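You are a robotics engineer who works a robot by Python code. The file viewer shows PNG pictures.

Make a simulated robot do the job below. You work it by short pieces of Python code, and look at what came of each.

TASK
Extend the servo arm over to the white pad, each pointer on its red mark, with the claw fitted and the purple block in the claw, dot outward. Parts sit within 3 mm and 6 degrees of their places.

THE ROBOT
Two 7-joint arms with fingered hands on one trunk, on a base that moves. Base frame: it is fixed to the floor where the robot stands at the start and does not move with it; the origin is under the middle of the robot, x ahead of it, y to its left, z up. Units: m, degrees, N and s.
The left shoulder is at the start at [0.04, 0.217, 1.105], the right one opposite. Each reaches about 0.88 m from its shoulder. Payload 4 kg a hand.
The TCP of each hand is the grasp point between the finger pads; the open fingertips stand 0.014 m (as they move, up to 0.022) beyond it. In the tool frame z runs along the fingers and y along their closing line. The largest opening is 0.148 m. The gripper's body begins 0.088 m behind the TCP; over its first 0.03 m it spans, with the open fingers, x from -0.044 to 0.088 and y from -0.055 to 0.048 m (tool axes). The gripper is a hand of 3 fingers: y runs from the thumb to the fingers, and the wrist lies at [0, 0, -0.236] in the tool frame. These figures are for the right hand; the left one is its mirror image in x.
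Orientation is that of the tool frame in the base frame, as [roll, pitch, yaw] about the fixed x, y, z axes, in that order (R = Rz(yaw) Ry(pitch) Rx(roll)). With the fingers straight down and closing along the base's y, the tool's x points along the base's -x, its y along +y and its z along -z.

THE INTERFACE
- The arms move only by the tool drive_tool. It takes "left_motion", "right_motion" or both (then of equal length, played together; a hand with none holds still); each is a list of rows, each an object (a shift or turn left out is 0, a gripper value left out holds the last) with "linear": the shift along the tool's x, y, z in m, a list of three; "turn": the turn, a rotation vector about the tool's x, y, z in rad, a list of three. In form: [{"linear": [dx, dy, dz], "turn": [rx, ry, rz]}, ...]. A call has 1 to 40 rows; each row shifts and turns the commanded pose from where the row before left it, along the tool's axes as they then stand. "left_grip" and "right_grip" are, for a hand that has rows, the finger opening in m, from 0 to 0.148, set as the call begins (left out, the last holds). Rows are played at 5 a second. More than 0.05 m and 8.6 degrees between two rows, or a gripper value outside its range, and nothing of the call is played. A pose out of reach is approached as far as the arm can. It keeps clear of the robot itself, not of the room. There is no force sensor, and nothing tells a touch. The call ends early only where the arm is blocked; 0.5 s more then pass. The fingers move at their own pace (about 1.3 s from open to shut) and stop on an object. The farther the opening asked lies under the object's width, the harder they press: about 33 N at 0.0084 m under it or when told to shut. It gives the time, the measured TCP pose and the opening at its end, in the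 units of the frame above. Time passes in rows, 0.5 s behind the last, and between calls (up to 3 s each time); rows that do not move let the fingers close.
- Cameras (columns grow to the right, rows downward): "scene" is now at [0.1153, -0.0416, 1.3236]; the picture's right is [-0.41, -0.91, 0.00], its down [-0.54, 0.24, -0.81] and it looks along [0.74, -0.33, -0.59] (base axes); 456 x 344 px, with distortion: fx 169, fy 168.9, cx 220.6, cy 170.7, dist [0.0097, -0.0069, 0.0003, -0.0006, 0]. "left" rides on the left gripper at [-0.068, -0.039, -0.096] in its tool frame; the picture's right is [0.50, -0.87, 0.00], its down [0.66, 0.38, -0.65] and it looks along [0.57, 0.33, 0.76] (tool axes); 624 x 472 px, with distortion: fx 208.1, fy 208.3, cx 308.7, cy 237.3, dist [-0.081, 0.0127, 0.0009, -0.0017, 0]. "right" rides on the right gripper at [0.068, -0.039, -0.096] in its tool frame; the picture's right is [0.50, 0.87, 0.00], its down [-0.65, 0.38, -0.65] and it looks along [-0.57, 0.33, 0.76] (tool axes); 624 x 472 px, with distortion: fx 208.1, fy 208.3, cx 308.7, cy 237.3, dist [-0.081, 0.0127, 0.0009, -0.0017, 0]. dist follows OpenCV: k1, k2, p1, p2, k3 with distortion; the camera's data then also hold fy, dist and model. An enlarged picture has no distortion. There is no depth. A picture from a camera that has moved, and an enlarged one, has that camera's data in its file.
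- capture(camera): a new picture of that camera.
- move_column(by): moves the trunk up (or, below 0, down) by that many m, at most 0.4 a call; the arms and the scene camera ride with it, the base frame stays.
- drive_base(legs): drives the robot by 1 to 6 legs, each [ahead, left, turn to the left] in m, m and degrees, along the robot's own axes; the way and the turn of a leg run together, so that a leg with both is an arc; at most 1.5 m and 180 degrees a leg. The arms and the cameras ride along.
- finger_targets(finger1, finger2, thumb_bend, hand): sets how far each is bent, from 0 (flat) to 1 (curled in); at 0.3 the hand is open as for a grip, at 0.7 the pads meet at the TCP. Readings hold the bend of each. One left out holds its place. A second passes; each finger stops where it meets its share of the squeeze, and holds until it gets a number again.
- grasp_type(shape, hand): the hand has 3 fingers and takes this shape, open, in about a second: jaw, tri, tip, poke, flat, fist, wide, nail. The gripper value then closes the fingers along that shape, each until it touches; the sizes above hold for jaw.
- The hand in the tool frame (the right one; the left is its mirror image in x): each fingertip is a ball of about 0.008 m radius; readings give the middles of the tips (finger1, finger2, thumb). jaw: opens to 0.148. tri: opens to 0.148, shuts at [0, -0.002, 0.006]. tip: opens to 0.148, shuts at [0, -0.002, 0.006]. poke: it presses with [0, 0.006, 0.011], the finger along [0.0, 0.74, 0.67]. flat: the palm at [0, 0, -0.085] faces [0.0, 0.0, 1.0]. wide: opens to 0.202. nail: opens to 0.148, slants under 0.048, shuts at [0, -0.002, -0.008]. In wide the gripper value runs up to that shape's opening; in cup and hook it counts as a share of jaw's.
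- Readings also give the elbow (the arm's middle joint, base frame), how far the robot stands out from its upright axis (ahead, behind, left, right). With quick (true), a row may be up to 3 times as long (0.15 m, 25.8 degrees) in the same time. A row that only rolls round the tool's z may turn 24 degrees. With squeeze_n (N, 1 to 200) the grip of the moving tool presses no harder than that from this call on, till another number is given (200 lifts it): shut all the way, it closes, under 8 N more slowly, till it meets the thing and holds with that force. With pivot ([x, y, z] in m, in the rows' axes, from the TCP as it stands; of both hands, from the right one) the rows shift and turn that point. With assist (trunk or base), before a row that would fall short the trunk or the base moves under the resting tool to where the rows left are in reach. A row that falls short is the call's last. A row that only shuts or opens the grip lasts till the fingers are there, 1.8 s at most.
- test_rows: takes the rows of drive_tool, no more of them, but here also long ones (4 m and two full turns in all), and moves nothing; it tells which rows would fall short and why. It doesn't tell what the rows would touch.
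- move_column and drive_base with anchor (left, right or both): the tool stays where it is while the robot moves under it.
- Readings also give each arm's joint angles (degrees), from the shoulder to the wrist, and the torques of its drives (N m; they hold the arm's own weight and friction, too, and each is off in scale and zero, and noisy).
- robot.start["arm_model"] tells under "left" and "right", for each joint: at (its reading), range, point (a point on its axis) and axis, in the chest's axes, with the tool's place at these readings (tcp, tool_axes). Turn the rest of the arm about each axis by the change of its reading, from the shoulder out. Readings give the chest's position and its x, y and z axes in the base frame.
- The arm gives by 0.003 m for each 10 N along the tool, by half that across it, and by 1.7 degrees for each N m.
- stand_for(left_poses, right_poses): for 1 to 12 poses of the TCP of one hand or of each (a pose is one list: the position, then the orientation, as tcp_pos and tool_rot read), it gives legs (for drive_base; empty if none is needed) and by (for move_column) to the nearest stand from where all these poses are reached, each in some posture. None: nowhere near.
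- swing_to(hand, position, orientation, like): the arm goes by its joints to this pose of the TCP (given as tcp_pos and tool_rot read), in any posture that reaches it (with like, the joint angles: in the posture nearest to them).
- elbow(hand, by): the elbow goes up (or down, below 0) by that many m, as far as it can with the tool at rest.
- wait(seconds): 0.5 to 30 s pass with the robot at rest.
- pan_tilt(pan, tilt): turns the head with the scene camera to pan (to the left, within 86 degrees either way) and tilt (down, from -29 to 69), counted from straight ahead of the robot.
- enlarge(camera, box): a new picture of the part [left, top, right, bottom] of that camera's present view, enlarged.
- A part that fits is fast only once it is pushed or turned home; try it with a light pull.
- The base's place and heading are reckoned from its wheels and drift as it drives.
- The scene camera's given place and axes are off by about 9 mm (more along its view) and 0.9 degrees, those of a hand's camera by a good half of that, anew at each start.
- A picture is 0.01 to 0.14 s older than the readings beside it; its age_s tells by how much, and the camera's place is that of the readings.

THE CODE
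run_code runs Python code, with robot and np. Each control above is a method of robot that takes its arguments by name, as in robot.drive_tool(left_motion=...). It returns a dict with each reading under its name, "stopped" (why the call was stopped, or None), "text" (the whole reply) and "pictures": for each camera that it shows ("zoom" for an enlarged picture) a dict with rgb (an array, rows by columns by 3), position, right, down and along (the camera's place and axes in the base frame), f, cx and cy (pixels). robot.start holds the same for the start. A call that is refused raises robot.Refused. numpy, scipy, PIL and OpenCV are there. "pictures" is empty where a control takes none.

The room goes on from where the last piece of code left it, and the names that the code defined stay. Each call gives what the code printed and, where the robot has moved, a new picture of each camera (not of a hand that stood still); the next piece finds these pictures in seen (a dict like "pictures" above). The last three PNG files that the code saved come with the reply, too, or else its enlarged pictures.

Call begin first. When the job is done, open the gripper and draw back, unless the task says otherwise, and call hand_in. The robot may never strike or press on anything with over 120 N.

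Request:
begin()

```text
The code runs in /workdir/runs/start0.
time_s: 0.0
left_tcp_pos: [0.578, 0.1414, 1.0408]
left_tool_rot: [179.9, 0.0, 180.0]
left_width: 0.1478
left_shape: jaw
left_bend: [0.3, 0.3, 0.3]
left_fingertips: [[-0.0707, 0.0408, 0.0062], [0.0708, 0.0407, 0.0062], [-0.0002, -0.0825, 0.0058]]
left_joint angles: [115.1, 21.4, -103.9, 69.7, -105.2, 115.4, -82.1]
left_joint torques: [18.39, -3.3, 10.0, -1.84, -0.57, -0.1, -0.37]
left_elbow: [0.3608, 0.3236, 1.2471]
right_tcp_pos: [0.3859, -0.2979, 0.9629]
right_tool_rot: [-179.9, -0.1, -180.0]
right_width: 0.1478
right_shape: jaw
right_bend: [0.3, 0.3, 0.3]
right_fingertips: [[0.0705, 0.041, 0.0056], [-0.0698, 0.0407, 0.0065], [0.0002, -0.0822, 0.0062]]
right_joint angles: [87.9, 60.8, -67.0, 124.1, -131.3, 138.1, 102.3]
right_joint torques: [12.16, 0.43, 6.81, -1.06, -0.09, -0.04, 0.0]
right_elbow: [0.2431, -0.5212, 1.109]
trunk travel left (down, up): [-0.275, 0.231]
robot x, y, heading: [-0.0025, 0.0008, 0.2]
stands out: [0.672, 0.276, 0.398, 0.596]
chest position: [0.0051, -0.0011, 1.1033]
chest axes: [[1.0, 0.0, -0.0045], [0.0, 1.0, 0.001], [0.0045, -0.001, 1.0]]
head pan, tilt: [-24.3, 35.7]
at 0 s; pictures: scene, right, left
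```

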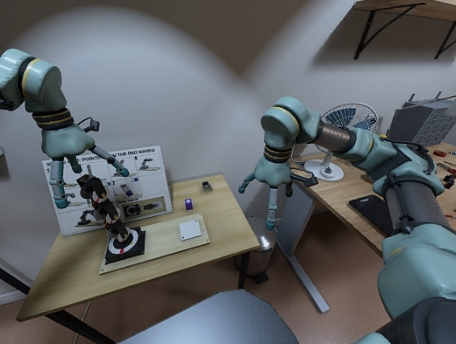

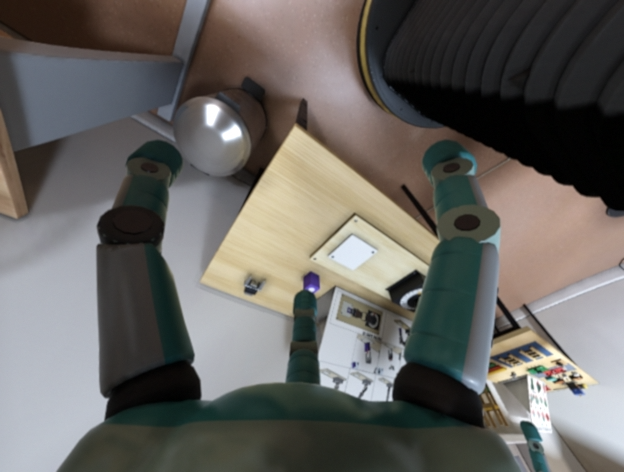

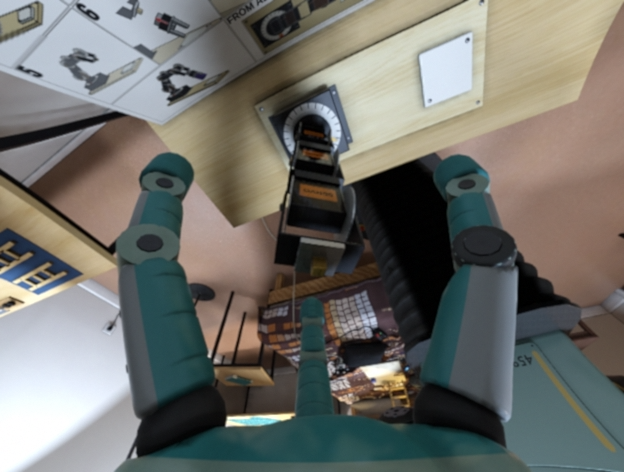

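```python
from PIL import Image
import json
print(robot.start.keys())
for k,v in robot.start.items():
    if k not in('pictures','text'): print(k, v)
r=robot.enlarge(camera='scene', box=[30,135,190,255])
z=r['pictures']['zoom']; print(z['rgb'].shape, {k:v for k,v in z.items() if k!='rgb'})
Image.fromarray(z['rgb']).save('a.png')
r=robot.enlarge(camera='scene', box=[80,160,240,280])
z=r['pictures']['zoom'];Image.fromarray(z['rgb']).save('b.png')
```

```text
dict_keys(['stopped', 'text', 'time_s', 'left_tcp_pos', 'left_tool_rot', 'left_width', 'left_shape', 'left_bend', 'left_fingertips', 'left_joint angles', 'left_joint torques', 'left_elbow', 'right_tcp_pos', 'right_tool_rot', 'right_width', 'right_shape', 'right_bend', 'right_fingertips', 'right_joint angles', 'right_joint torques', 'right_elbow', 'trunk travel left (down, up)', 'robot x, y, heading', 'stands out', 'chest position', 'chest axes', 'head pan, tilt', 'pictures', 'arm_model'])
stopped None
time_s 0.0
left_tcp_pos [0.578, 0.1414, 1.0408]
left_tool_rot [179.9, 0.0, 180.0]
left_width 0.1478
left_shape jaw
left_bend [0.3, 0.3, 0.3]
left_fingertips [[-0.0707, 0.0408, 0.0062], [0.0708, 0.0407, 0.0062], [-0.0002, -0.0825, 0.0058]]
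left_joint angles [115.1, 21.4, -103.9, 69.7, -105.2, 115.4, -82.1]
left_joint torques [18.39, -3.3, 10.0, -1.84, -0.57, -0.1, -0.37]
left_elbow [0.3608, 0.3236, 1.2471]
right_tcp_pos [0.3859, -0.2979, 0.9629]
right_tool_rot [-179.9, -0.1, -180.0]
right_width 0.1478
right_shape jaw
right_bend [0.3, 0.3, 0.3]
right_fingertips [[0.0705, 0.041, 0.0056], [-0.0698, 0.0407, 0.0065], [0.0002, -0.0822, 0.0062]]
right_joint angles [87.9, 60.8, -67.0, 124.1, -131.3, 138.1, 102.3]
right_joint torques [12.16, 0.43, 6.81, -1.06, -0.09, -0.04, 0.0]
right_elbow [0.2431, -0.5212, 1.109]
trunk travel left (down, up) [-0.275, 0.231]
robot x, y, heading [-0.0025, 0.0008, 0.2]
stands out [0.672, 0.276, 0.398, 0.596]
chest position [0.0051, -0.0011, 1.1033]
chest axes [[1.0, 0.0, -0.0045], [0.0, 1.0, 0.001], [0.0045, -0.001, 1.0]]
head pan, tilt [-24.3, 35.7]
arm_model {'left': {'at': [115.12, 21.43, -103.93, 69.65, -105.24, 115.4, -82.1], 'range': [[-66.0, 170.0], [-23.0, 147.0], [-147.0, 147.0], [2.0, 144.0], [-164.0, 164.0], [-164.0, 164.0], [-172.0, 172.0]], 'point': [[0.035, 0.1475, 0.0008], [0.035, 0.2176, 0.0008], [0.1272, 0.2577, 0.0444], [0.3549, 0.3241, 0.1444], [0.4355, 0.2798, 0.1632], [0.5658, 0.1438, 0.178], [0.5662, 0.1438, 0.123]], 'axis': [[0.0, -1.0, 0.001], [-0.4286, 0.0009, 0.9035], [-0.8411, -0.3657, -0.3986], [0.3365, 0.2232, -0.9149], [-0.6896, 0.72, -0.078], [0.1143, 0.8583, 0.5002], [-0.0084, 0.0011, 1.0]], 'slides': [False, False, False, False, False, False, False], 'tcp': [0.5677, 0.1436, -0.0577], 'tool_axes': [[-1.0, -0.0005, -0.0084], [-0.0005, 1.0, -0.0011], [0.0084, -0.0011, -1.0]]}, 'right': {'at': [87.93, 60.76, -67.01, 124.13, -131.35, 138.08, 102.34], 'range': [[-66.0, 170.0], [-23.0, 147.0], [-147.0, 147.0], [2.0, 144.0], [-164.0, 164.0], [-164.0, 164.0],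 [-172.0, 172.0]], 'point': [[0.035, -0.1453, 0.0011], [0.035, -0.2155, 0.0012], [0.0885, -0.3111, -0.0004], [0.2378, -0.5206, 0.0068], [0.2994, -0.4581, 0.0401], [0.3751, -0.2953, 0.0987], [0.3756, -0.2953, 0.0437]], 'axis': [[0.0, -1.0, 0.001], [-0.0317, -0.001, -0.9995], [0.4883, -0.8726, -0.0146], [-0.3114, -0.1898, 0.9311], [0.4009, 0.8621, 0.3099], [-0.1814, 0.8452, -0.5027], [0.008, -0.0013, -1.0]], 'slides': [False, False, False, False, False, False, False], 'tcp': [0.377, -0.2956, -0.137], 'tool_axes': [[-1.0, -0.0003, -0.008], [-0.0003, 1.0, -0.0013], [0.008, -0.0013, -1.0]]}}
(347, 456, 3) {'position': array([ 0.1153, -0.0416,  1.3236]), 'right': array([-0.4113, -0.9115,  0.001 ]), 'down': array([-0.5359,  0.241 , -0.8091]), 'along': array([ 0.7373, -0.3333, -0.5876]), 'f': 482.2, 'cx': 542.8, 'cy': 104.1, 'age_s': 0.046}
at 0 s; pictures: a.png, b.png
```

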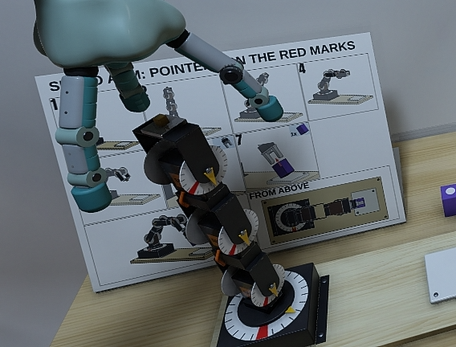

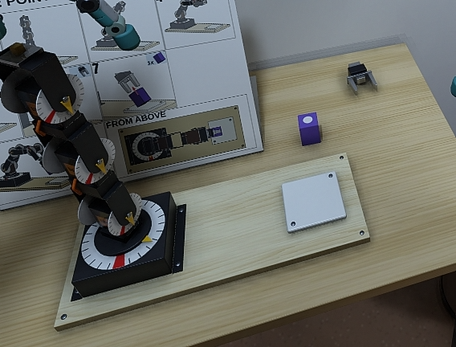

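```python
import cv2
from scipy.spatial.transform import Rotation as Rot
def zoom(cam, box, name=None, scale=2):
    r=robot.enlarge(camera=cam, box=[int(b) for b in box])
    z=r['pictures']['zoom']
    if name:
        im=Image.fromarray(z['rgb']); im=im.resize((im.width*scale,im.height*scale),Image.LANCZOS); im.save(name)
    return z
z=zoom('left',[0,0,280,200],'a.png')
z=zoom('left',[240,70,400,290],'b.png')
z=zoom('scene',[60,165,160,275],'c.png')
print(robot.start['pictures']['left'].keys())
for c in ['scene','left','right']:
    print({k:v for k,v in robot.start['pictures'][c].items() if k!='rgb'})
```

```text
dict_keys(['position', 'right', 'down', 'along', 'f', 'cx', 'cy', 'fy', 'dist', 'model', 'age_s', 'rgb'])
{'position': array([ 0.1153, -0.0416,  1.3236]), 'right': array([-0.4113, -0.9115,  0.001 ]), 'down': array([-0.5359,  0.241 , -0.8091]), 'along': array([ 0.7373, -0.3333, -0.5876]), 'f': 169.0, 'cx': 220.6, 'cy': 170.7, 'fy': 168.9, 'dist': array([ 0.0097, -0.0069,  0.0003, -0.0006,  0.    ]), 'model': 'radial', 'age_s': 0.046}
{'position': array([0.6451, 0.0999, 1.1379]), 'right': array([-0.5003, -0.8658,  0.0013]), 'down': array([-0.6541,  0.379 ,  0.6546]), 'along': array([-0.5672,  0.3267, -0.7559]), 'f': 208.1, 'cx': 308.7, 'cy': 237.3, 'fy': 208.3, 'dist': array([-0.081 ,  0.0127,  0.0009, -0.0017,  0.    ]), 'model': 'radial', 'age_s': 0.021}
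{'position': array([ 0.318 , -0.3376,  1.0584]), 'right': array([-0.5001,  0.866 ,  0.0009]), 'down': array([0.6556, 0.3779, 0.6537]), 'along': array([ 0.5658,  0.3275, -0.7568]), 'f': 208.1, 'cx': 308.7, 'cy': 237.3, 'fy': 208.3, 'dist': array([-0.081 ,  0.0127,  0.0009, -0.0017,  0.    ]), 'model': 'radial', 'age_s': 0.018}
at 0 s; pictures: a.png, b.png, c.png
```

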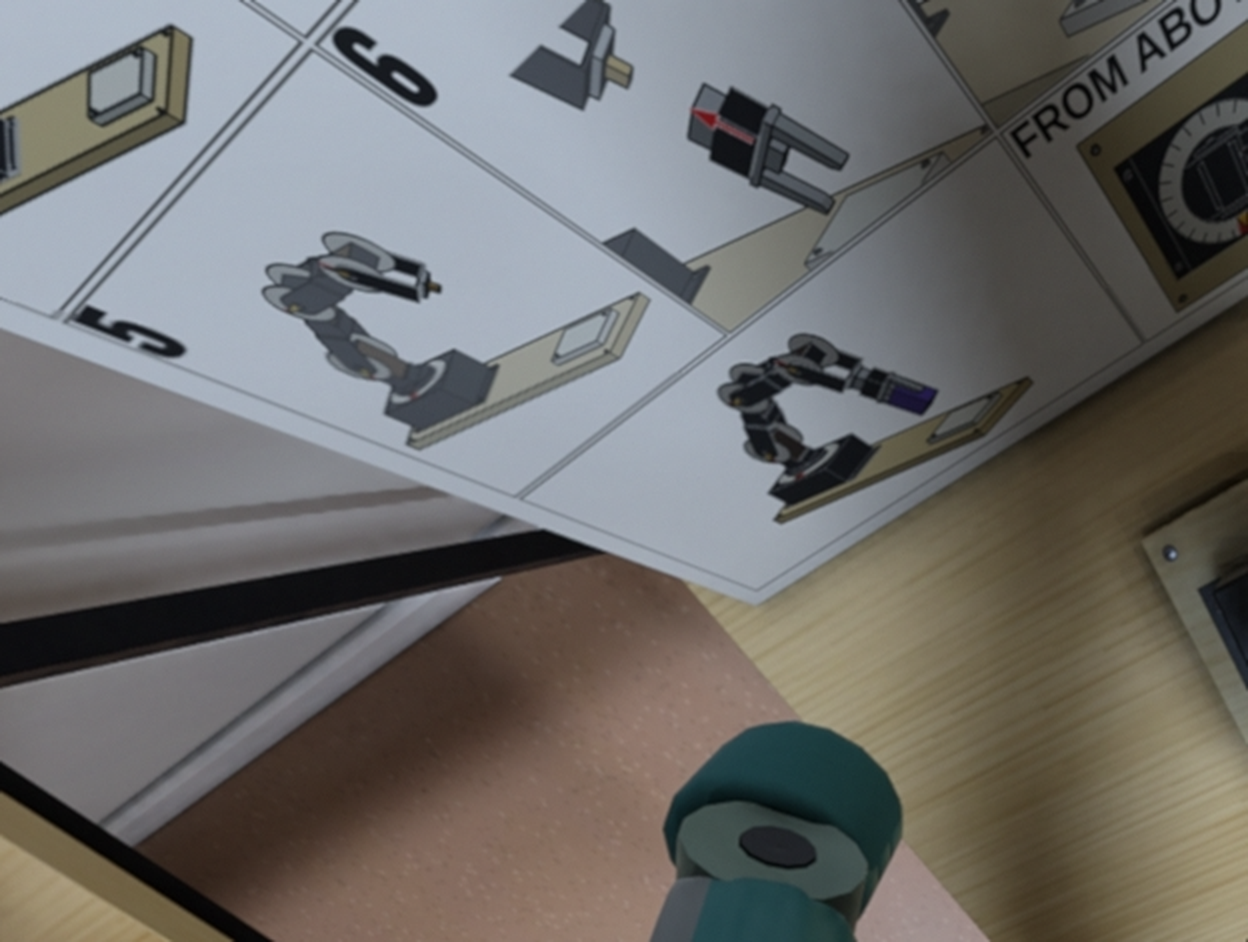

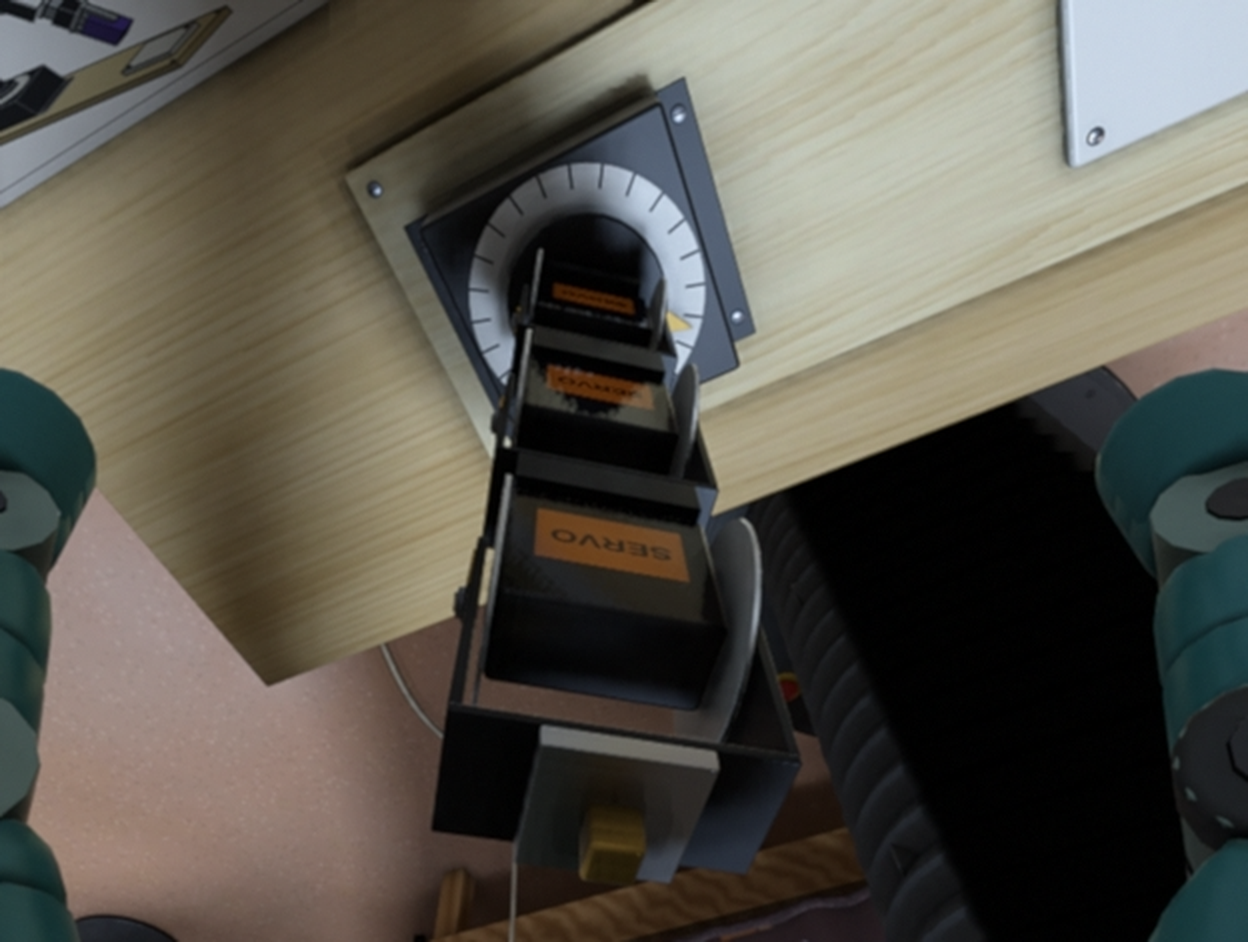

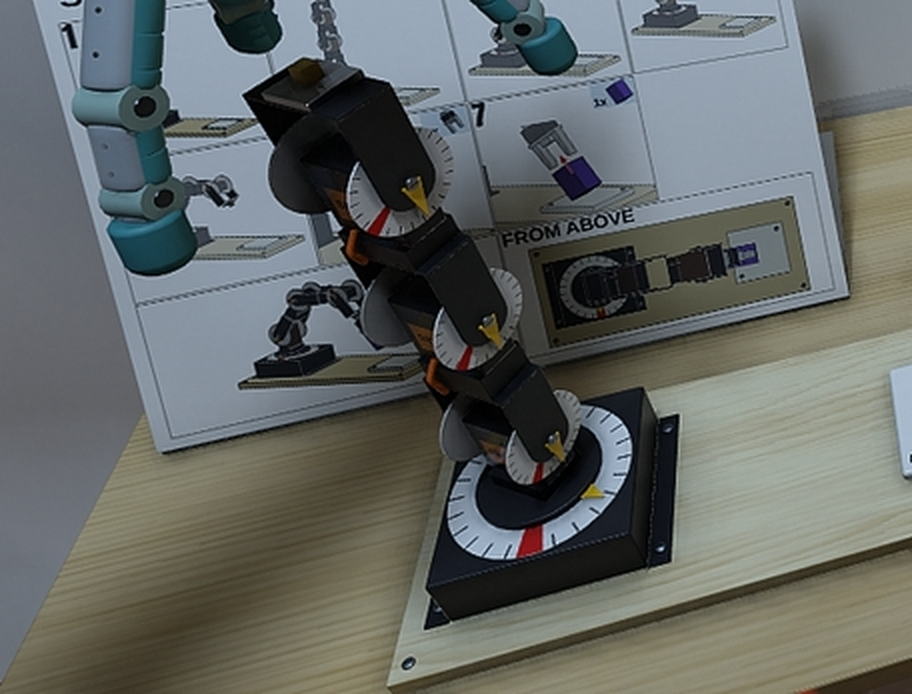

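```python
np.set_printoptions(precision=4, suppress=True, linewidth=160)
def ray(p, u, v):
    if 'dist' in p and p.get('dist') is not None:
        K=np.array([[p['f'],0,p['cx']],[0,p.get('fy',p['f']),p['cy']],[0,0,1.]])
        xy=cv2.undistortPointsIter(np.array([[[u,v]]],float),K,np.array(p['dist'],float),None,None,(cv2.TERM_CRITERIA_COUNT|cv2.TERM_CRITERIA_EPS,100,1e-9))[0,0]
    else:
        xy=np.array([(u-p['cx'])/p['f'],(v-p['cy'])/p['f']])
    d=xy[0]*np.array(p['right'])+xy[1]*np.array(p['down'])+np.array(p['along'])
    return np.array(p['position'],float), d/np.linalg.norm(d)
def proj(p, X):
    X=np.atleast_2d(np.array(X,float))-np.array(p['position'])
    c=np.stack([X@np.array(p['right']),X@np.array(p['down']),X@np.array(p['along'])],1)
    x=c[:,0]/c[:,2]; y=c[:,1]/c[:,2]
    if 'dist' in p and p.get('dist') is not None:
        k1,k2,p1,p2,k3=p['dist']; r2=x*x+y*y; f=1+k1*r2+k2*r2*r2+k3*r2**3
        x,y=x*f+2*p1*x*y+p2*(r2+2*x*x), y*f+p1*(r2+2*y*y)+2*p2*x*y
    return np.stack([p['f']*x+p['cx'],p.get('fy',p['f'])*y+p['cy']],1)
def tri(obs):
    A=np.zeros((3,3));b=np.zeros(3);rs=[]
    for p,u,v in obs:
        o,d=ray(p,u,v);M=np.eye(3)-np.outer(d,d);A+=M;b+=M@o;rs.append((o,M))
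    X=np.linalg.solve(A,b)
    return X,[round(float(np.linalg.norm(M@(X-o))),4) for o,M in rs]
def onz(p,u,v,z):
    o,d=ray(p,u,v);return o+d*(z-o[2])/d[2]
def onplane(p,u,v,P,n):
    o,d=ray(p,u,v);return o+d*((np.array(P)-o)@n)/(d@n)
S0=robot.start['pictures']
sc,le,ri=S0['scene'],S0['left'],S0['right']
print('pad ctr',tri([(sc,190,230),(le,446,70),(ri,353,252)]))
print('block',tri([(sc,188.5,204),(ri,311,283)]))
print('claw',tri([(sc,207,186),(ri,253,285)]))
print('table corner near right',tri([(sc,261,246),(le,578,100),(ri,296,124)]))
print('table corner near left',tri([(sc,17,319),(le,234,227)]))
print('table corner far right',tri([(sc,222,175),(ri,201,282)]))
print('peg',tri([(sc,87,177),(le,318,266)]))
print('board corners',tri([(sc,210,243),(le,482,105),(ri,355,213)]),tri([(sc,202,213),(ri,310,259)]))
```

```text
pad ctr (array([ 0.5399, -0.0954,  0.7368]), [0.0048, 0.0038, 0.0056])
block (array([ 0.6635, -0.129 ,  0.7525]), [0.0041, 0.0041])
claw (array([ 0.7381, -0.2473,  0.7566]), [0.0025, 0.0025])
table corner near right (array([ 0.3769, -0.32  ,  0.7233]), [0.008, 0.0035, 0.0099])
table corner near left (array([0.4636, 0.4148, 0.7297]), [0.0051, 0.0051])
table corner far right (array([ 0.7982, -0.3597,  0.7515]), [0.0039, 0.0039])
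peg (array([0.5668, 0.134 , 1.0582]), [0.0059, 0.0059])
board corners (array([ 0.4579, -0.1498,  0.7317]), [0.004, 0.0055, 0.0074]) (array([ 0.5976, -0.1695,  0.7449]), [0.0057, 0.0057])
at 0 s; pictures: none, as the robot has not moved
```

```python
state={'r':robot.start}
def upd(r):
    state['r']=r; return r
def rotm(rpy): return Rot.from_euler('xyz',rpy,degrees=True).as_matrix()
def rpy(R): return Rot.from_matrix(R).as_euler('xyz',degrees=True)
def pose(h):
    r=state['r']; return np.array(r[h+'_tcp_pos'],float), rotm(r[h+'_tool_rot'])
def rows_between(poses):
    rows=[]
    for (p0,R0),(p1,R1) in zip(poses[:-1],poses[1:]):
        rows.append({'linear':[float(x) for x in R0.T@(p1-p0)],'turn':[float(x) for x in Rot.from_matrix(R0.T@R1).as_rotvec()]})
    return rows
def interp(p0,R0,p1,R1,step=0.03,astep=6,nmin=1):
    rv=Rot.from_matrix(R0.T@R1).as_rotvec()
    n=int(max(nmin,np.ceil(np.linalg.norm(p1-p0)/step),np.ceil(np.degrees(np.linalg.norm(rv))/astep)))
    return [(p0+(p1-p0)*i/n,R0@Rot.from_rotvec(rv*i/n).as_matrix()) for i in range(1,n+1)]
def report(r,h):
    print(h,'t',r['time_s'],'stopped',r['stopped'],'pos',r[h+'_tcp_pos'],'rot',r[h+'_tool_rot'],'w',r[h+'_width'])
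def play(h,poses,grip=None,verbose=True,**kw):
    rows=rows_between([pose(h)]+poses)
    r=None
    for i in range(0,len(rows),40):
        a={h+'_motion':rows[i:i+40]}
        if grip is not None: a[h+'_grip']=grip
        r=upd(robot.drive_tool(**a,**kw))
        if r['stopped']: break
    if verbose: report(r,h)
    return r
def move(h,p=None,R=None,grip=None,step=0.03,astep=6,d=None,nmin=1,**kw):
    p0,R0=pose(h)
    if p is None: p=p0.copy()
    if d is not None: p=np.array(p,float)+np.array(d,float)
    if R is None: R=R0
    return play(h,interp(p0,R0,np.array(p,float),R,step,astep,nmin),grip,**kw)
r=move('left',d=[0,0,0.13])
print(r['text'])
```

```text
left t 2.3 stopped None pos [0.5752, 0.1432, 1.1703] rot [179.9, -0.1, 180.0] w 0.1478
time_s: 2.3
left_tcp_pos: [0.5752, 0.1432, 1.1703]
left_tool_rot: [179.9, -0.1, 180.0]
left_width: 0.1478
left_shape: jaw
left_bend: [0.3, 0.3, 0.3]
left_fingertips: [[-0.0707, 0.0408, 0.0062], [0.0708, 0.0407, 0.0062], [-0.0002, -0.0825, 0.0058]]
left_joint angles: [128.0, 11.9, -113.6, 46.9, -102.6, 133.2, -107.0]
left_joint torques: [17.89, -1.68, 7.66, -2.17, -0.45, -0.2, -0.3]
left_elbow: [0.3314, 0.2646, 1.3191]
right_tcp_pos: [0.3859, -0.2977, 0.963]
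right_tool_rot: [180.0, -0.1, -180.0]
right_width: 0.1478
right_shape: jaw
right_bend: [0.3, 0.3, 0.3]
right_fingertips: [[0.0705, 0.041, 0.0056], [-0.0698, 0.0407, 0.0065], [0.0002, -0.0822, 0.0062]]
right_joint angles: [87.9, 60.7, -67.0, 124.1, -131.3, 138.1, 102.4]
right_joint torques: [11.82, 0.4, 7.2, -0.82, -0.05, 0.01, 0.04]
right_elbow: [0.2432, -0.5206, 1.1089]
left joints allow a turn about the tool's z of: [60.0, -300.0]
trunk travel left (down, up): [-0.275, 0.231]
robot x, y, heading: [-0.0025, 0.0008, 0.2]
stands out: [0.67, 0.276, 0.342, 0.595]
chest position: [0.005, -0.0013, 1.1033]
chest axes: [[1.0, 0.0, -0.0044], [0.0, 1.0, 0.0012], [0.0044, -0.0012, 1.0]]
head pan, tilt: [-24.3, 35.7]
at 2 s; pictures: scene, left
```

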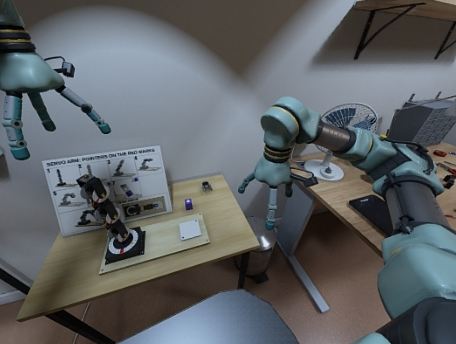

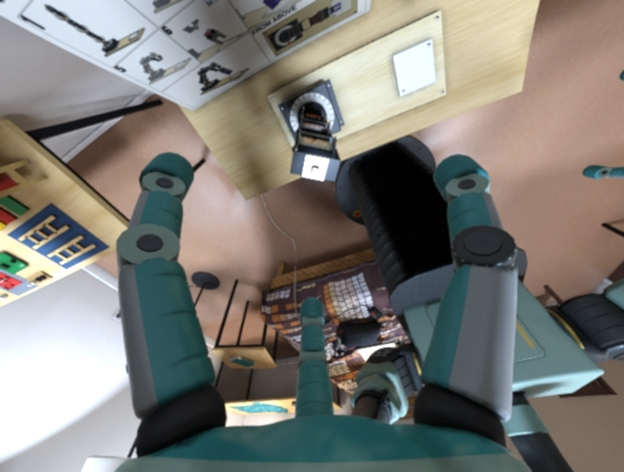

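```python
z=zoom('scene',[38,140,118,200],'a.png',3)
z=zoom('scene',[100,140,180,200],'b.png',3)
z=zoom('scene',[100,175,180,235],'c.png',3)
```

```text
at 2 s; pictures: a.png, b.png, c.png
```

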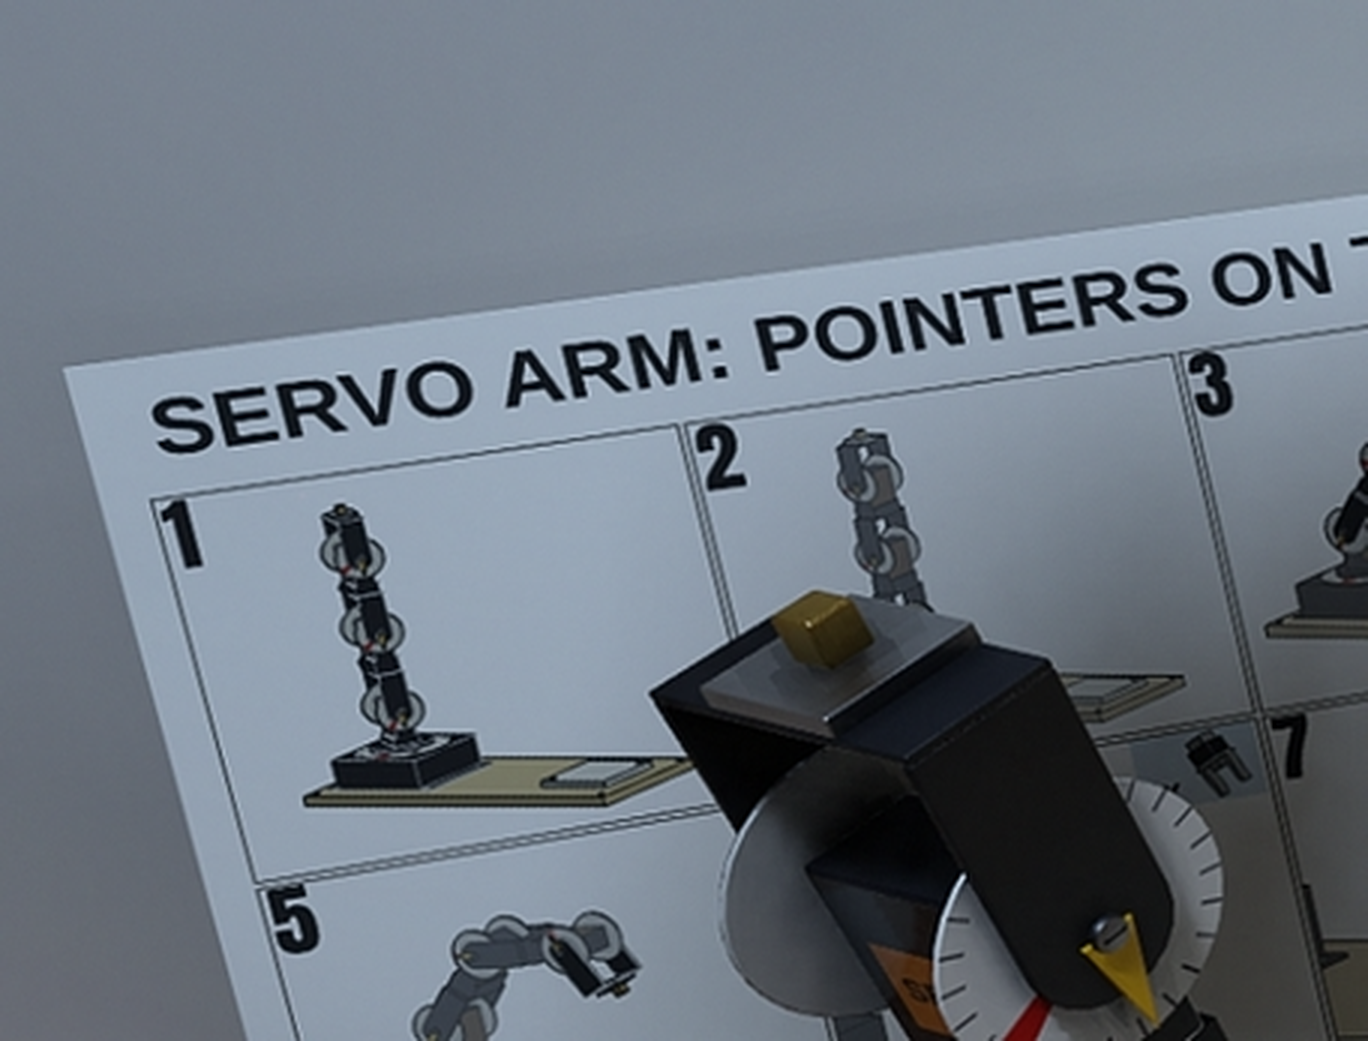

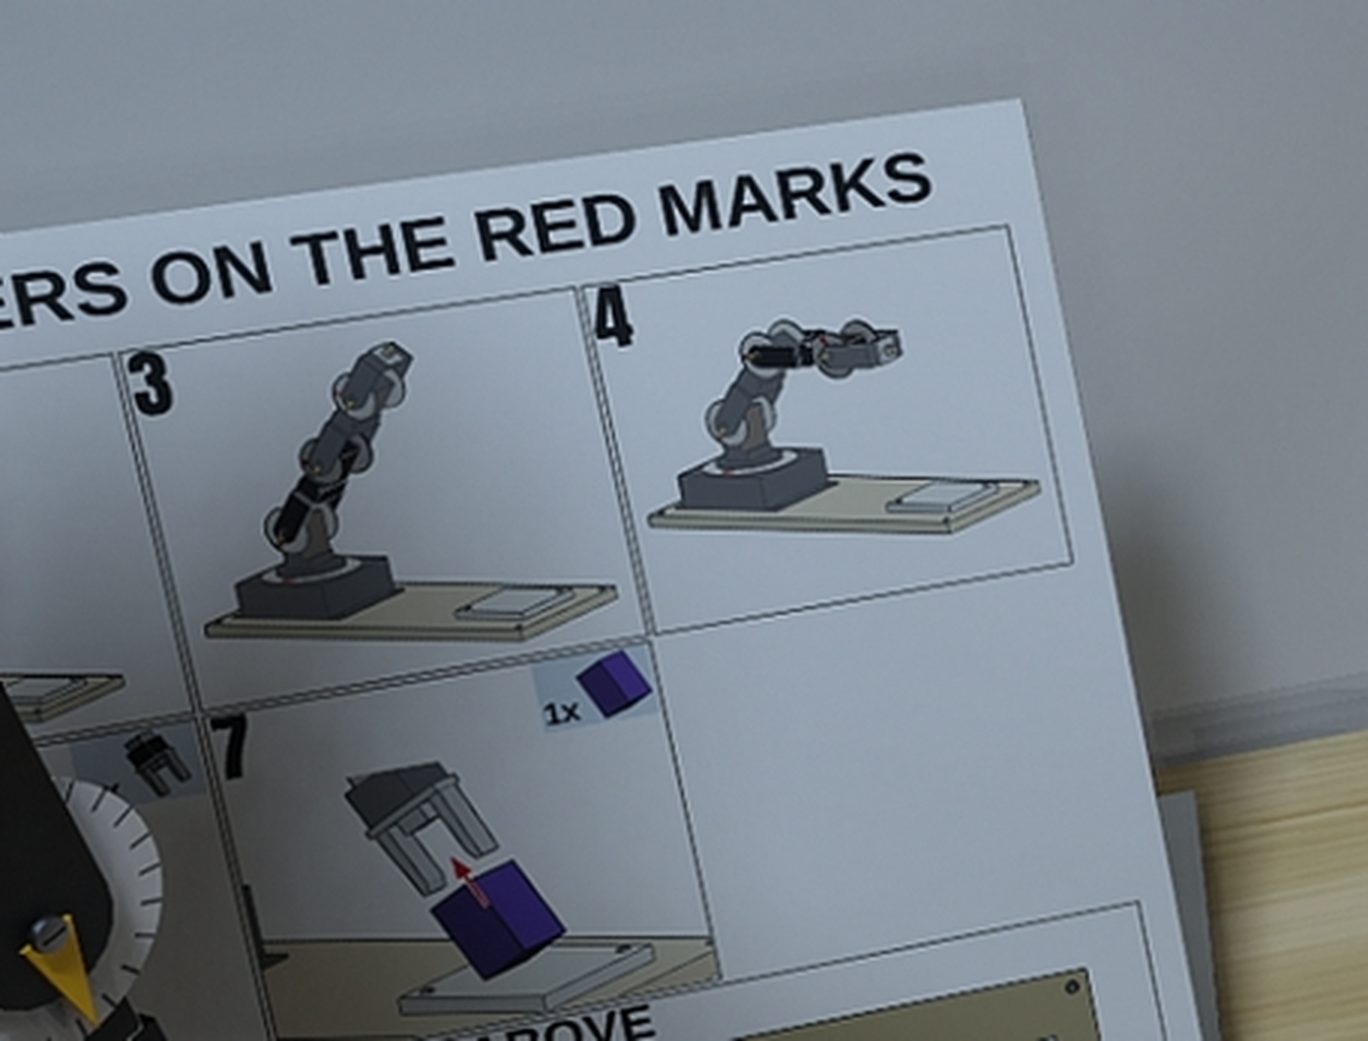

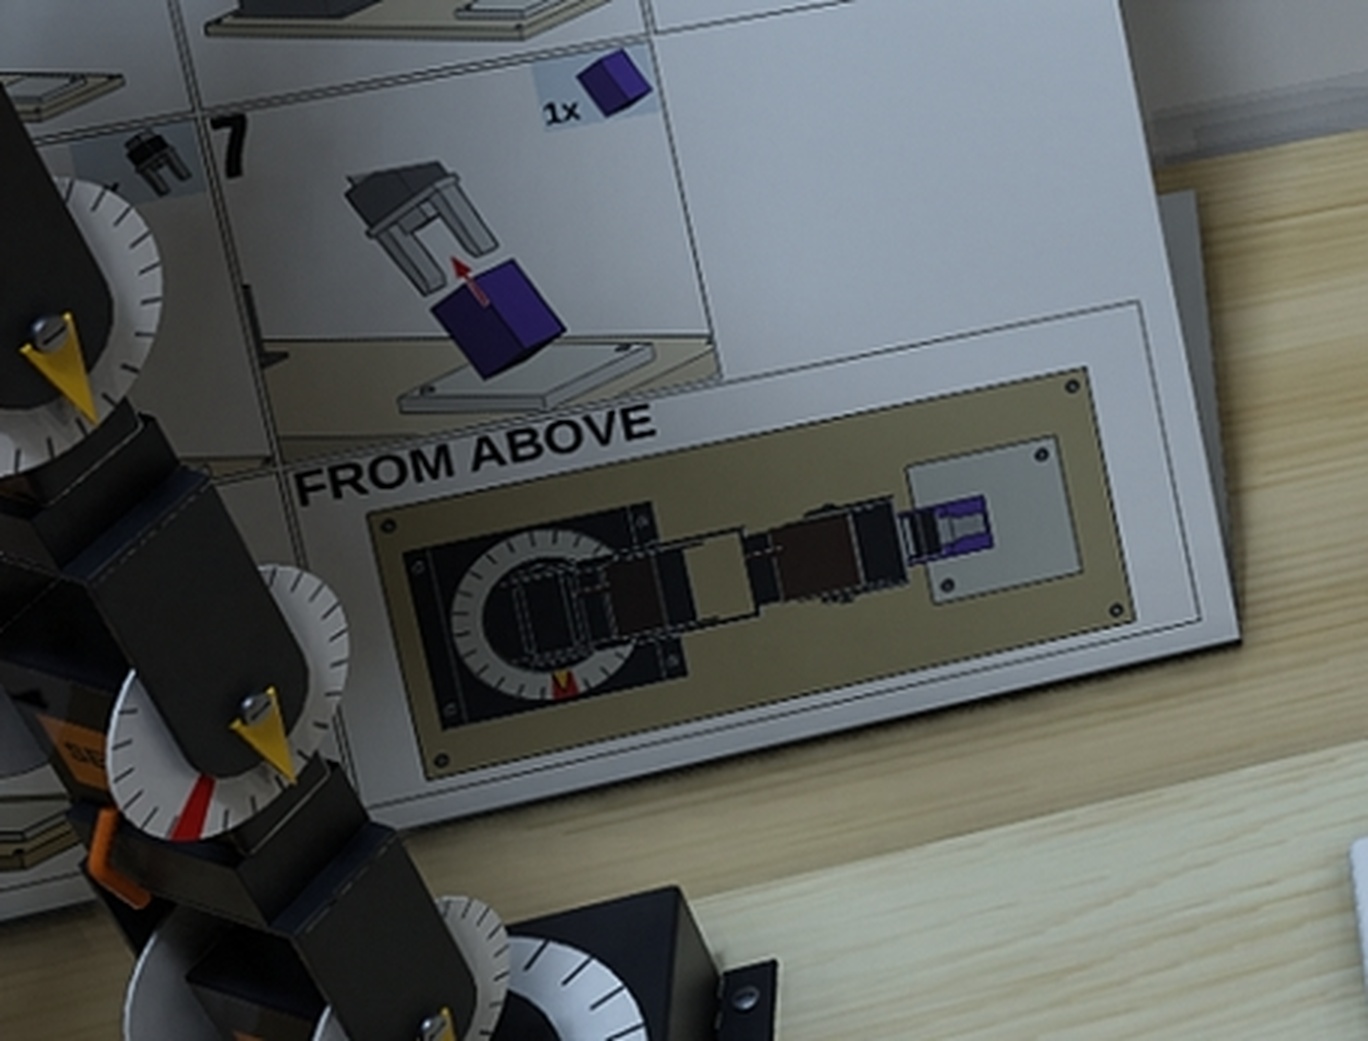

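```python
print(onz(sc,172,212,0.73),onz(sc,63,237,0.73))
Rdown=rotm([180,0,180])
r=move('right',[0.60,-0.26,0.92],Rdown)
P1=r['pictures']
```

```text
[ 0.6629 -0.0513  0.73  ] [0.7123 0.3566 0.73  ]
right t 5.1 stopped None pos [0.5977, -0.2595, 0.9211] rot [180.0, -0.1, -180.0] w 0.1478
at 5 s; pictures: scene, right
```

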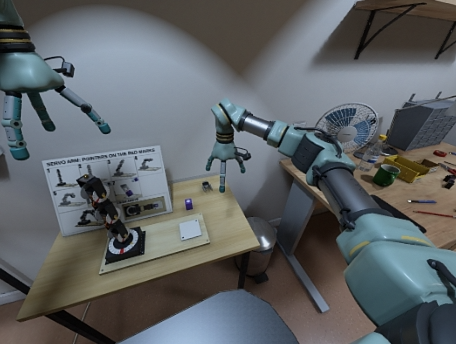

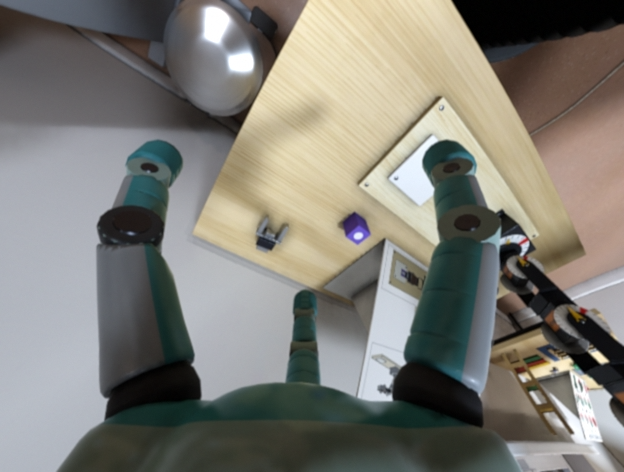

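```python
zc1=zoom('right',[230,200,310,270],'a.png')
zb1=zoom('right',[316,195,396,265],'b.png')
z=zoom('right',[480,200,624,400],'c.png')
```

```text
at 5 s; pictures: a.png, b.png, c.png
```

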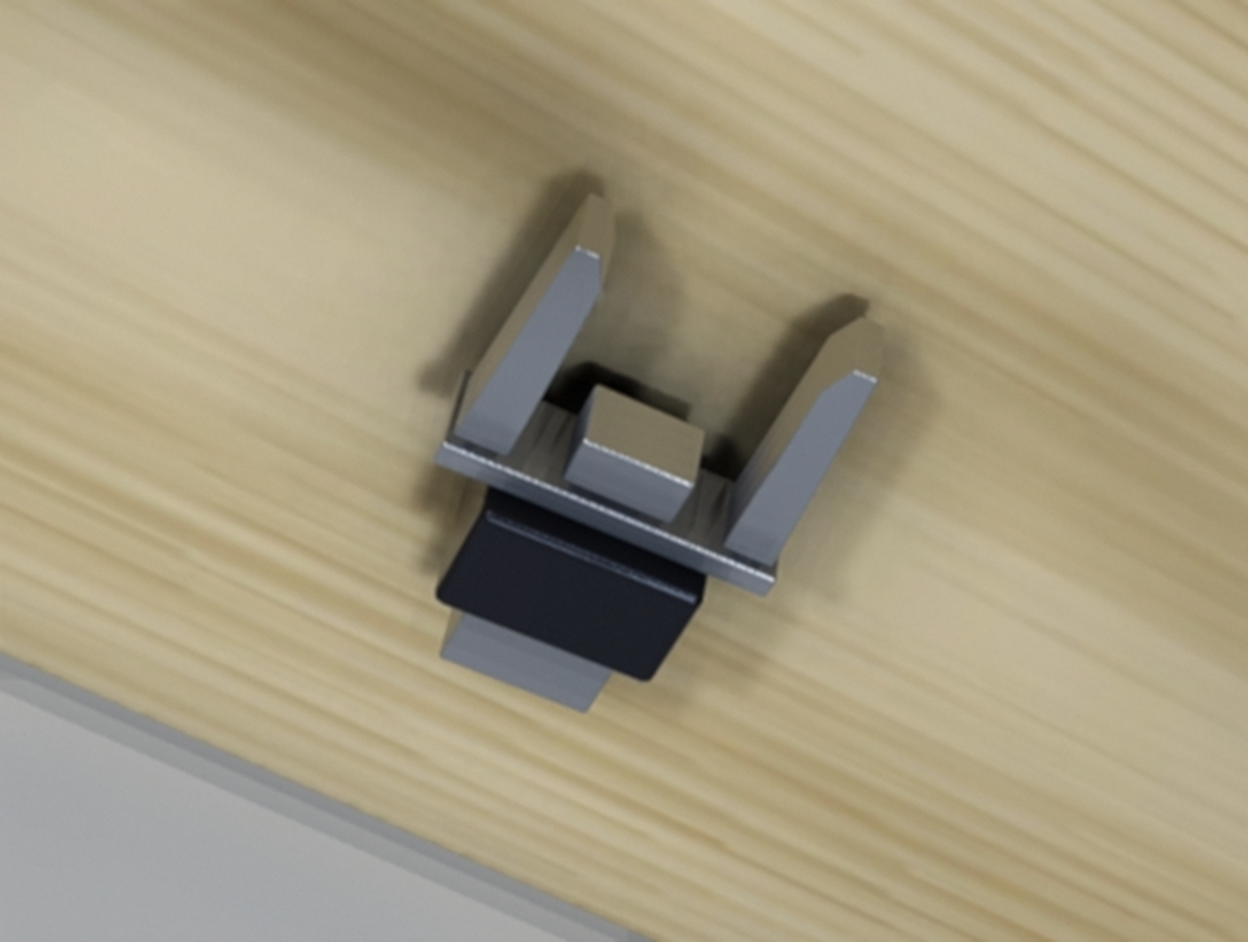

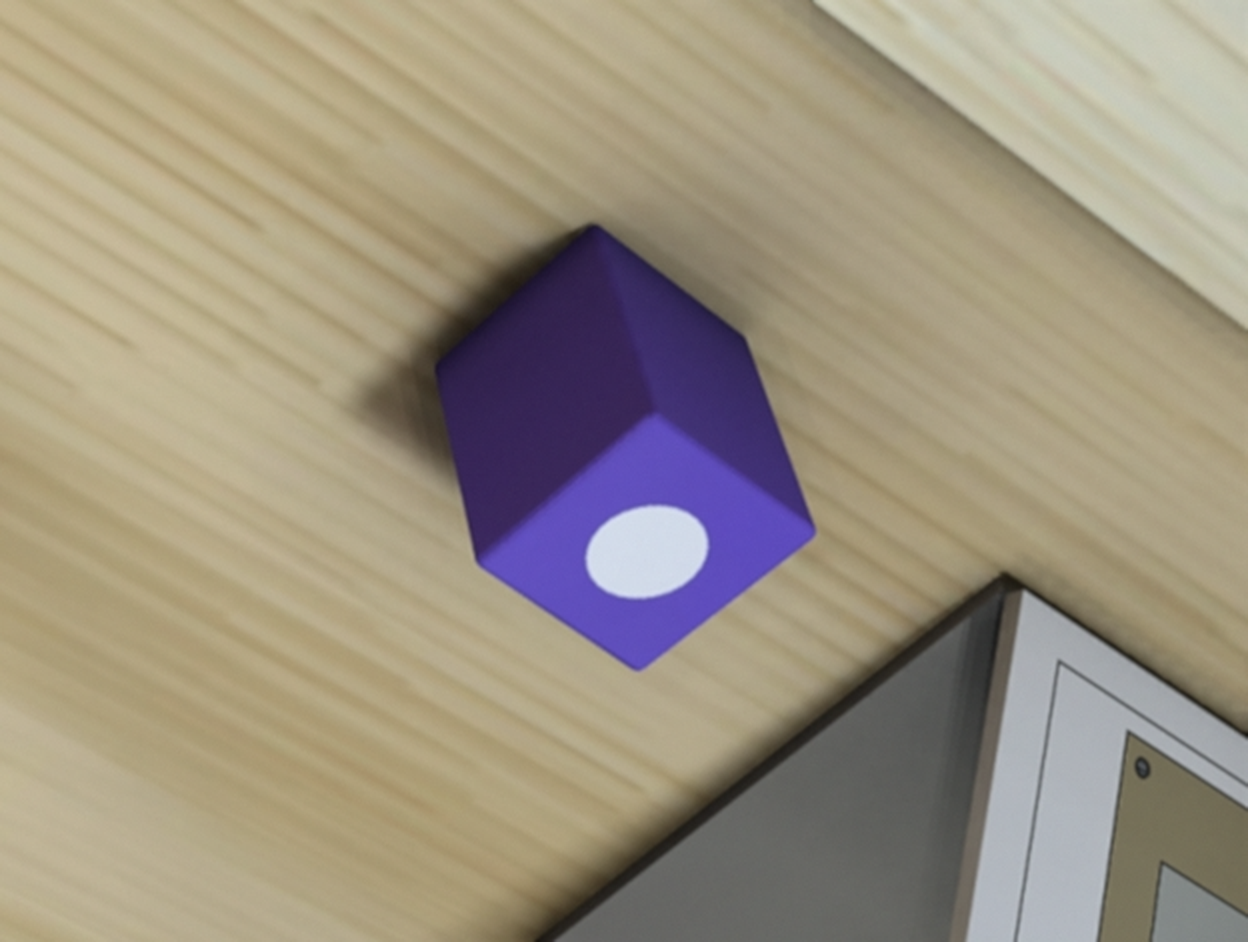

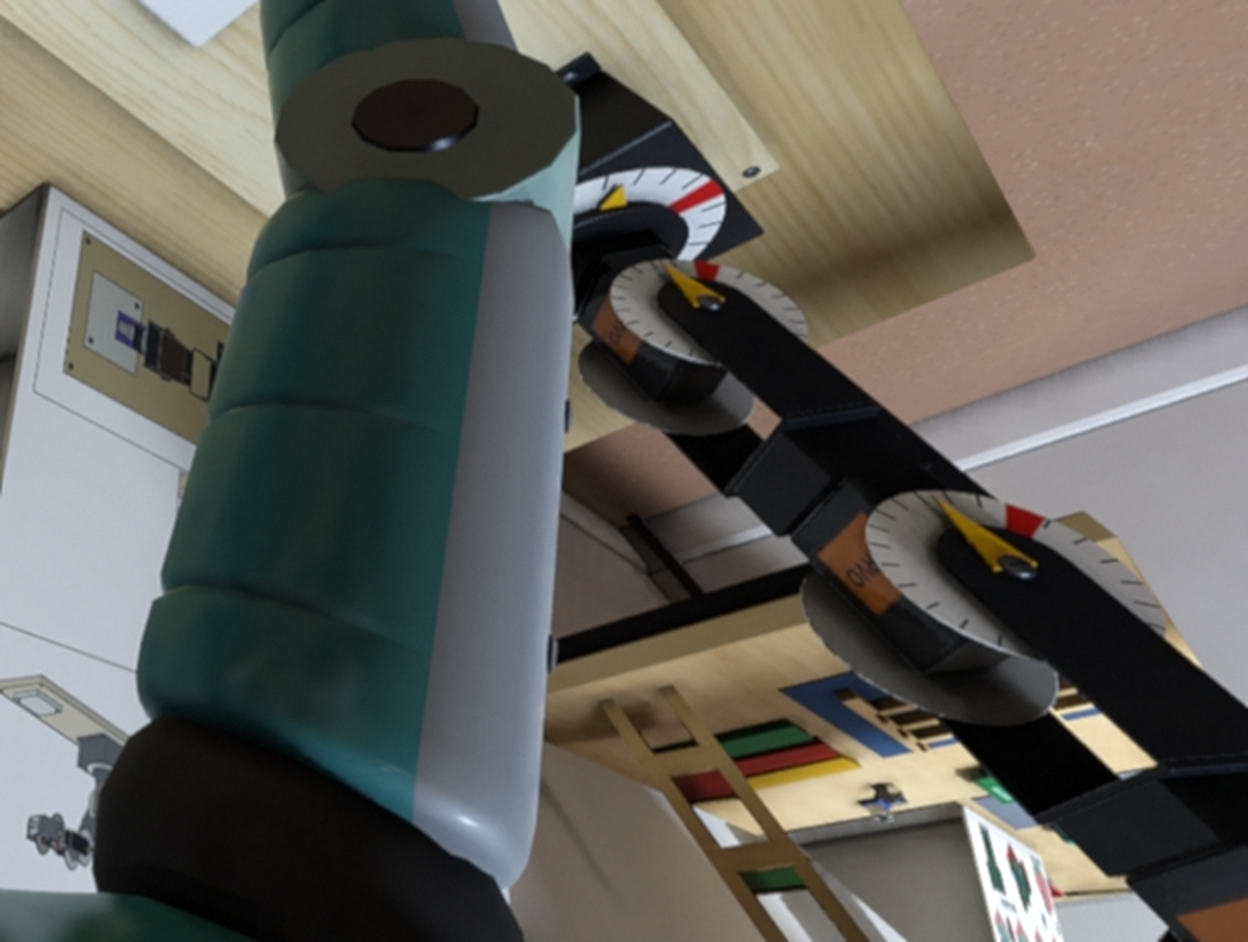

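```python
import time,datetime
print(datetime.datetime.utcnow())
def grip(h,w,n=1,**kw):
    r=upd(robot.drive_tool(**{h+'_motion':[{'linear':[0,0,0],'turn':[0,0,0]}]*n,h+'_grip':w},**kw)); return r
ims=[]
for shape in ['jaw','tri','tip','nail']:
    r=upd(robot.grasp_type(shape=shape,hand='right'))
    for w in [0.09,0.06,0.04,0.025,0.0]:
        r=grip('right',w)
        print(shape,w,r['right_width'],r['right_bend'],r['right_fingertips'])
        if w==0.025: ims.append(r['pictures']['right']['rgb'])
Image.fromarray(np.vstack([np.hstack(ims[:2]),np.hstack(ims[2:])])).save('a.png')
r=upd(robot.grasp_type(shape='jaw',hand='right'))
r=grip('right',0.04)
z=zoom('scene',[195,120,265,200],'b.png',2)
```

```text
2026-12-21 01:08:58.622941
jaw 0.09 0.089 [0.46, 0.46, 0.46] [[0.0448, 0.0255, 0.0069], [-0.0445, 0.0253, 0.0061], [-0.001, -0.0526, 0.007]]
jaw 0.06 0.0504 [0.61, 0.61, 0.56] [[0.0225, 0.0128, 0.0033], [-0.0233, 0.0131, 0.0033], [0.0003, -0.0304, 0.0037]]
jaw 0.04 0.0388 [0.59, 0.59, 0.6] [[0.0237, 0.0148, 0.0058], [-0.0239, 0.0141, 0.0057], [0.0, -0.0281, 0.006]]
jaw 0.025 0.0247 [0.65, 0.66, 0.64] [[0.016, 0.0092, 0.0039], [-0.0146, 0.0074, 0.0054], [0.0002, -0.018, 0.0055]]
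Traceback (most recent call last):
  File "code8", line 12, in <module>
    if w==0.025: ims.append(r['pictures']['right']['rgb'])
                            ~~~~~~~~~~~~~^^^^^^^^^
KeyError: 'right'
at 11 s; pictures: scene, right
```

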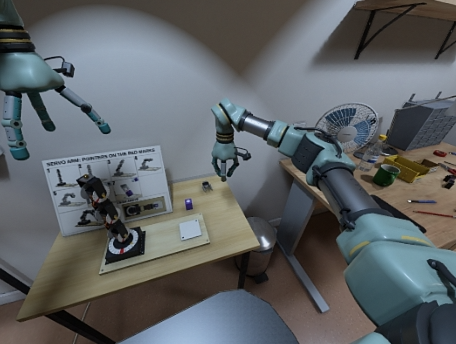

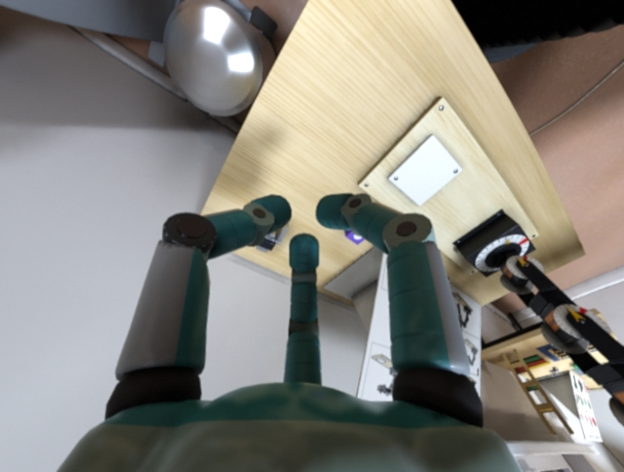

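```python
ims=[]
def cap(c): return robot.capture(camera=c)['pictures'][c]
for shape in ['jaw','tri','tip','nail']:
    r=upd(robot.grasp_type(shape=shape,hand='right'))
    for w in [0.09,0.06,0.04,0.025,0.0]:
        r=grip('right',w,n=8)
        print(shape,w,r['right_width'],r['right_bend'],r['right_fingertips'])
        if w==0.025: ims.append(cap('right')['rgb'])
Image.fromarray(np.vstack([np.hstack(ims[:2]),np.hstack(ims[2:])])).save('a.png')
r=upd(robot.grasp_type(shape='jaw',hand='right'))
r=grip('right',0.04,n=8)
z=zoom('scene',[195,120,265,200],'b.png',2)
```

```text
jaw 0.09 0.0901 [0.46, 0.46, 0.46] [[0.0453, 0.0263, 0.0059], [-0.0461, 0.0267, 0.0053], [-0.0003, -0.0526, 0.0057]]
jaw 0.06 0.0592 [0.54, 0.54, 0.54] [[0.0333, 0.0188, 0.0064], [-0.0334, 0.0189, 0.0058], [-0.0001, -0.0382, 0.0052]]
jaw 0.04 0.04 [0.6, 0.59, 0.59] [[0.024, 0.0144, 0.006], [-0.0239, 0.0139, 0.0055], [0.0004, -0.028, 0.0061]]
jaw 0.025 0.0234 [0.64, 0.63, 0.64] [[0.0178, 0.0097, 0.0061], [-0.0189, 0.0098, 0.0056], [0.0, -0.0205, 0.0058]]
jaw 0.0 0.0 [0.71, 0.71, 0.7] [[0.0049, 0.003, 0.006], [-0.0055, 0.0029, 0.0058], [-0.0001, -0.0051, 0.0045]]
tri 0.09 0.0902 [0.46, 0.46, 0.46] [[0.045, 0.0264, 0.0062], [-0.0456, 0.0261, 0.0064], [0.0002, -0.0531, 0.0057]]
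tri 0.06 0.0597 [0.54, 0.54, 0.54] [[0.0334, 0.0192, 0.0061], [-0.0335, 0.0188, 0.0064], [0.0, -0.0382, 0.0064]]
tri 0.04 0.0398 [0.59, 0.6, 0.59] [[0.0251, 0.0141, 0.0063], [-0.0239, 0.0137, 0.0061], [0.0003, -0.0277, 0.0053]]
tri 0.025 0.0255 [0.63, 0.64, 0.63] [[0.0179, 0.0099, 0.0061], [-0.0165, 0.0102, 0.0063], [0.0005, -0.0211, 0.0058]]
tri 0.0 0.0 [0.71, 0.71, 0.7] [[0.0046, 0.0044, 0.0071], [-0.0058, 0.0041, 0.0047], [0.0002, -0.0041, 0.0052]]
tip 0.09 0.0893 [0.46, 0.46, 0.46] [[0.0458, 0.026, 0.0066], [-0.0459, 0.0254, 0.0055], [0.0001, -0.0532, 0.006]]
tip 0.06 0.0597 [0.54, 0.54, 0.54] [[0.0321, 0.0191, 0.0057], [-0.0319, 0.0191, 0.0055], [0.0002, -0.0389, 0.0063]]
tip 0.04 0.0402 [0.6, 0.59, 0.59] [[0.0228, 0.0143, 0.0045], [-0.0243, 0.014, 0.006], [-0.0004, -0.0289, 0.0062]]
tip 0.025 0.0244 [0.64, 0.64, 0.63] [[0.0172, 0.0105, 0.0055], [-0.0172, 0.0101, 0.0056], [0.0004, -0.0199, 0.0066]]
tip 0.0 0.0 [0.71, 0.71, 0.7] [[0.0051, 0.0029, 0.0063], [-0.0054, 0.003, 0.0058], [-0.0004, -0.0049, 0.0053]]
nail 0.09 0.09 [0.46, 0.46, 0.46] [[0.0459, 0.0261, 0.0064], [-0.0451, 0.0256, 0.0054], [-0.0006, -0.0522, 0.0057]]
nail 0.06 0.0586 [0.55, 0.56, 0.46] [[0.033, 0.0192, -0.0007], [-0.0326, 0.0189, -0.0007], [0.0004, -0.0378, -0.0018]]
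nail 0.04 0.0391 [0.63, 0.64, 0.52] [[0.0246, 0.0134, -0.0079], [-0.0232, 0.0138, -0.0079], [0.0005, -0.0277, -0.0087]]
nail 0.025 0.0245 [0.69, 0.69, 0.57] [[0.0161, 0.0095, -0.0085], [-0.0179, 0.0101, -0.0084], [-0.0001, -0.0208, -0.0085]]
nail 0.0 0.0003 [0.75, 0.75, 0.84] [[0.0046, 0.0041, -0.0081], [-0.006, 0.0031, -0.0074], [0.0005, -0.0056, -0.009]]
at 71 s; pictures: scene, right, a.png, b.png
```

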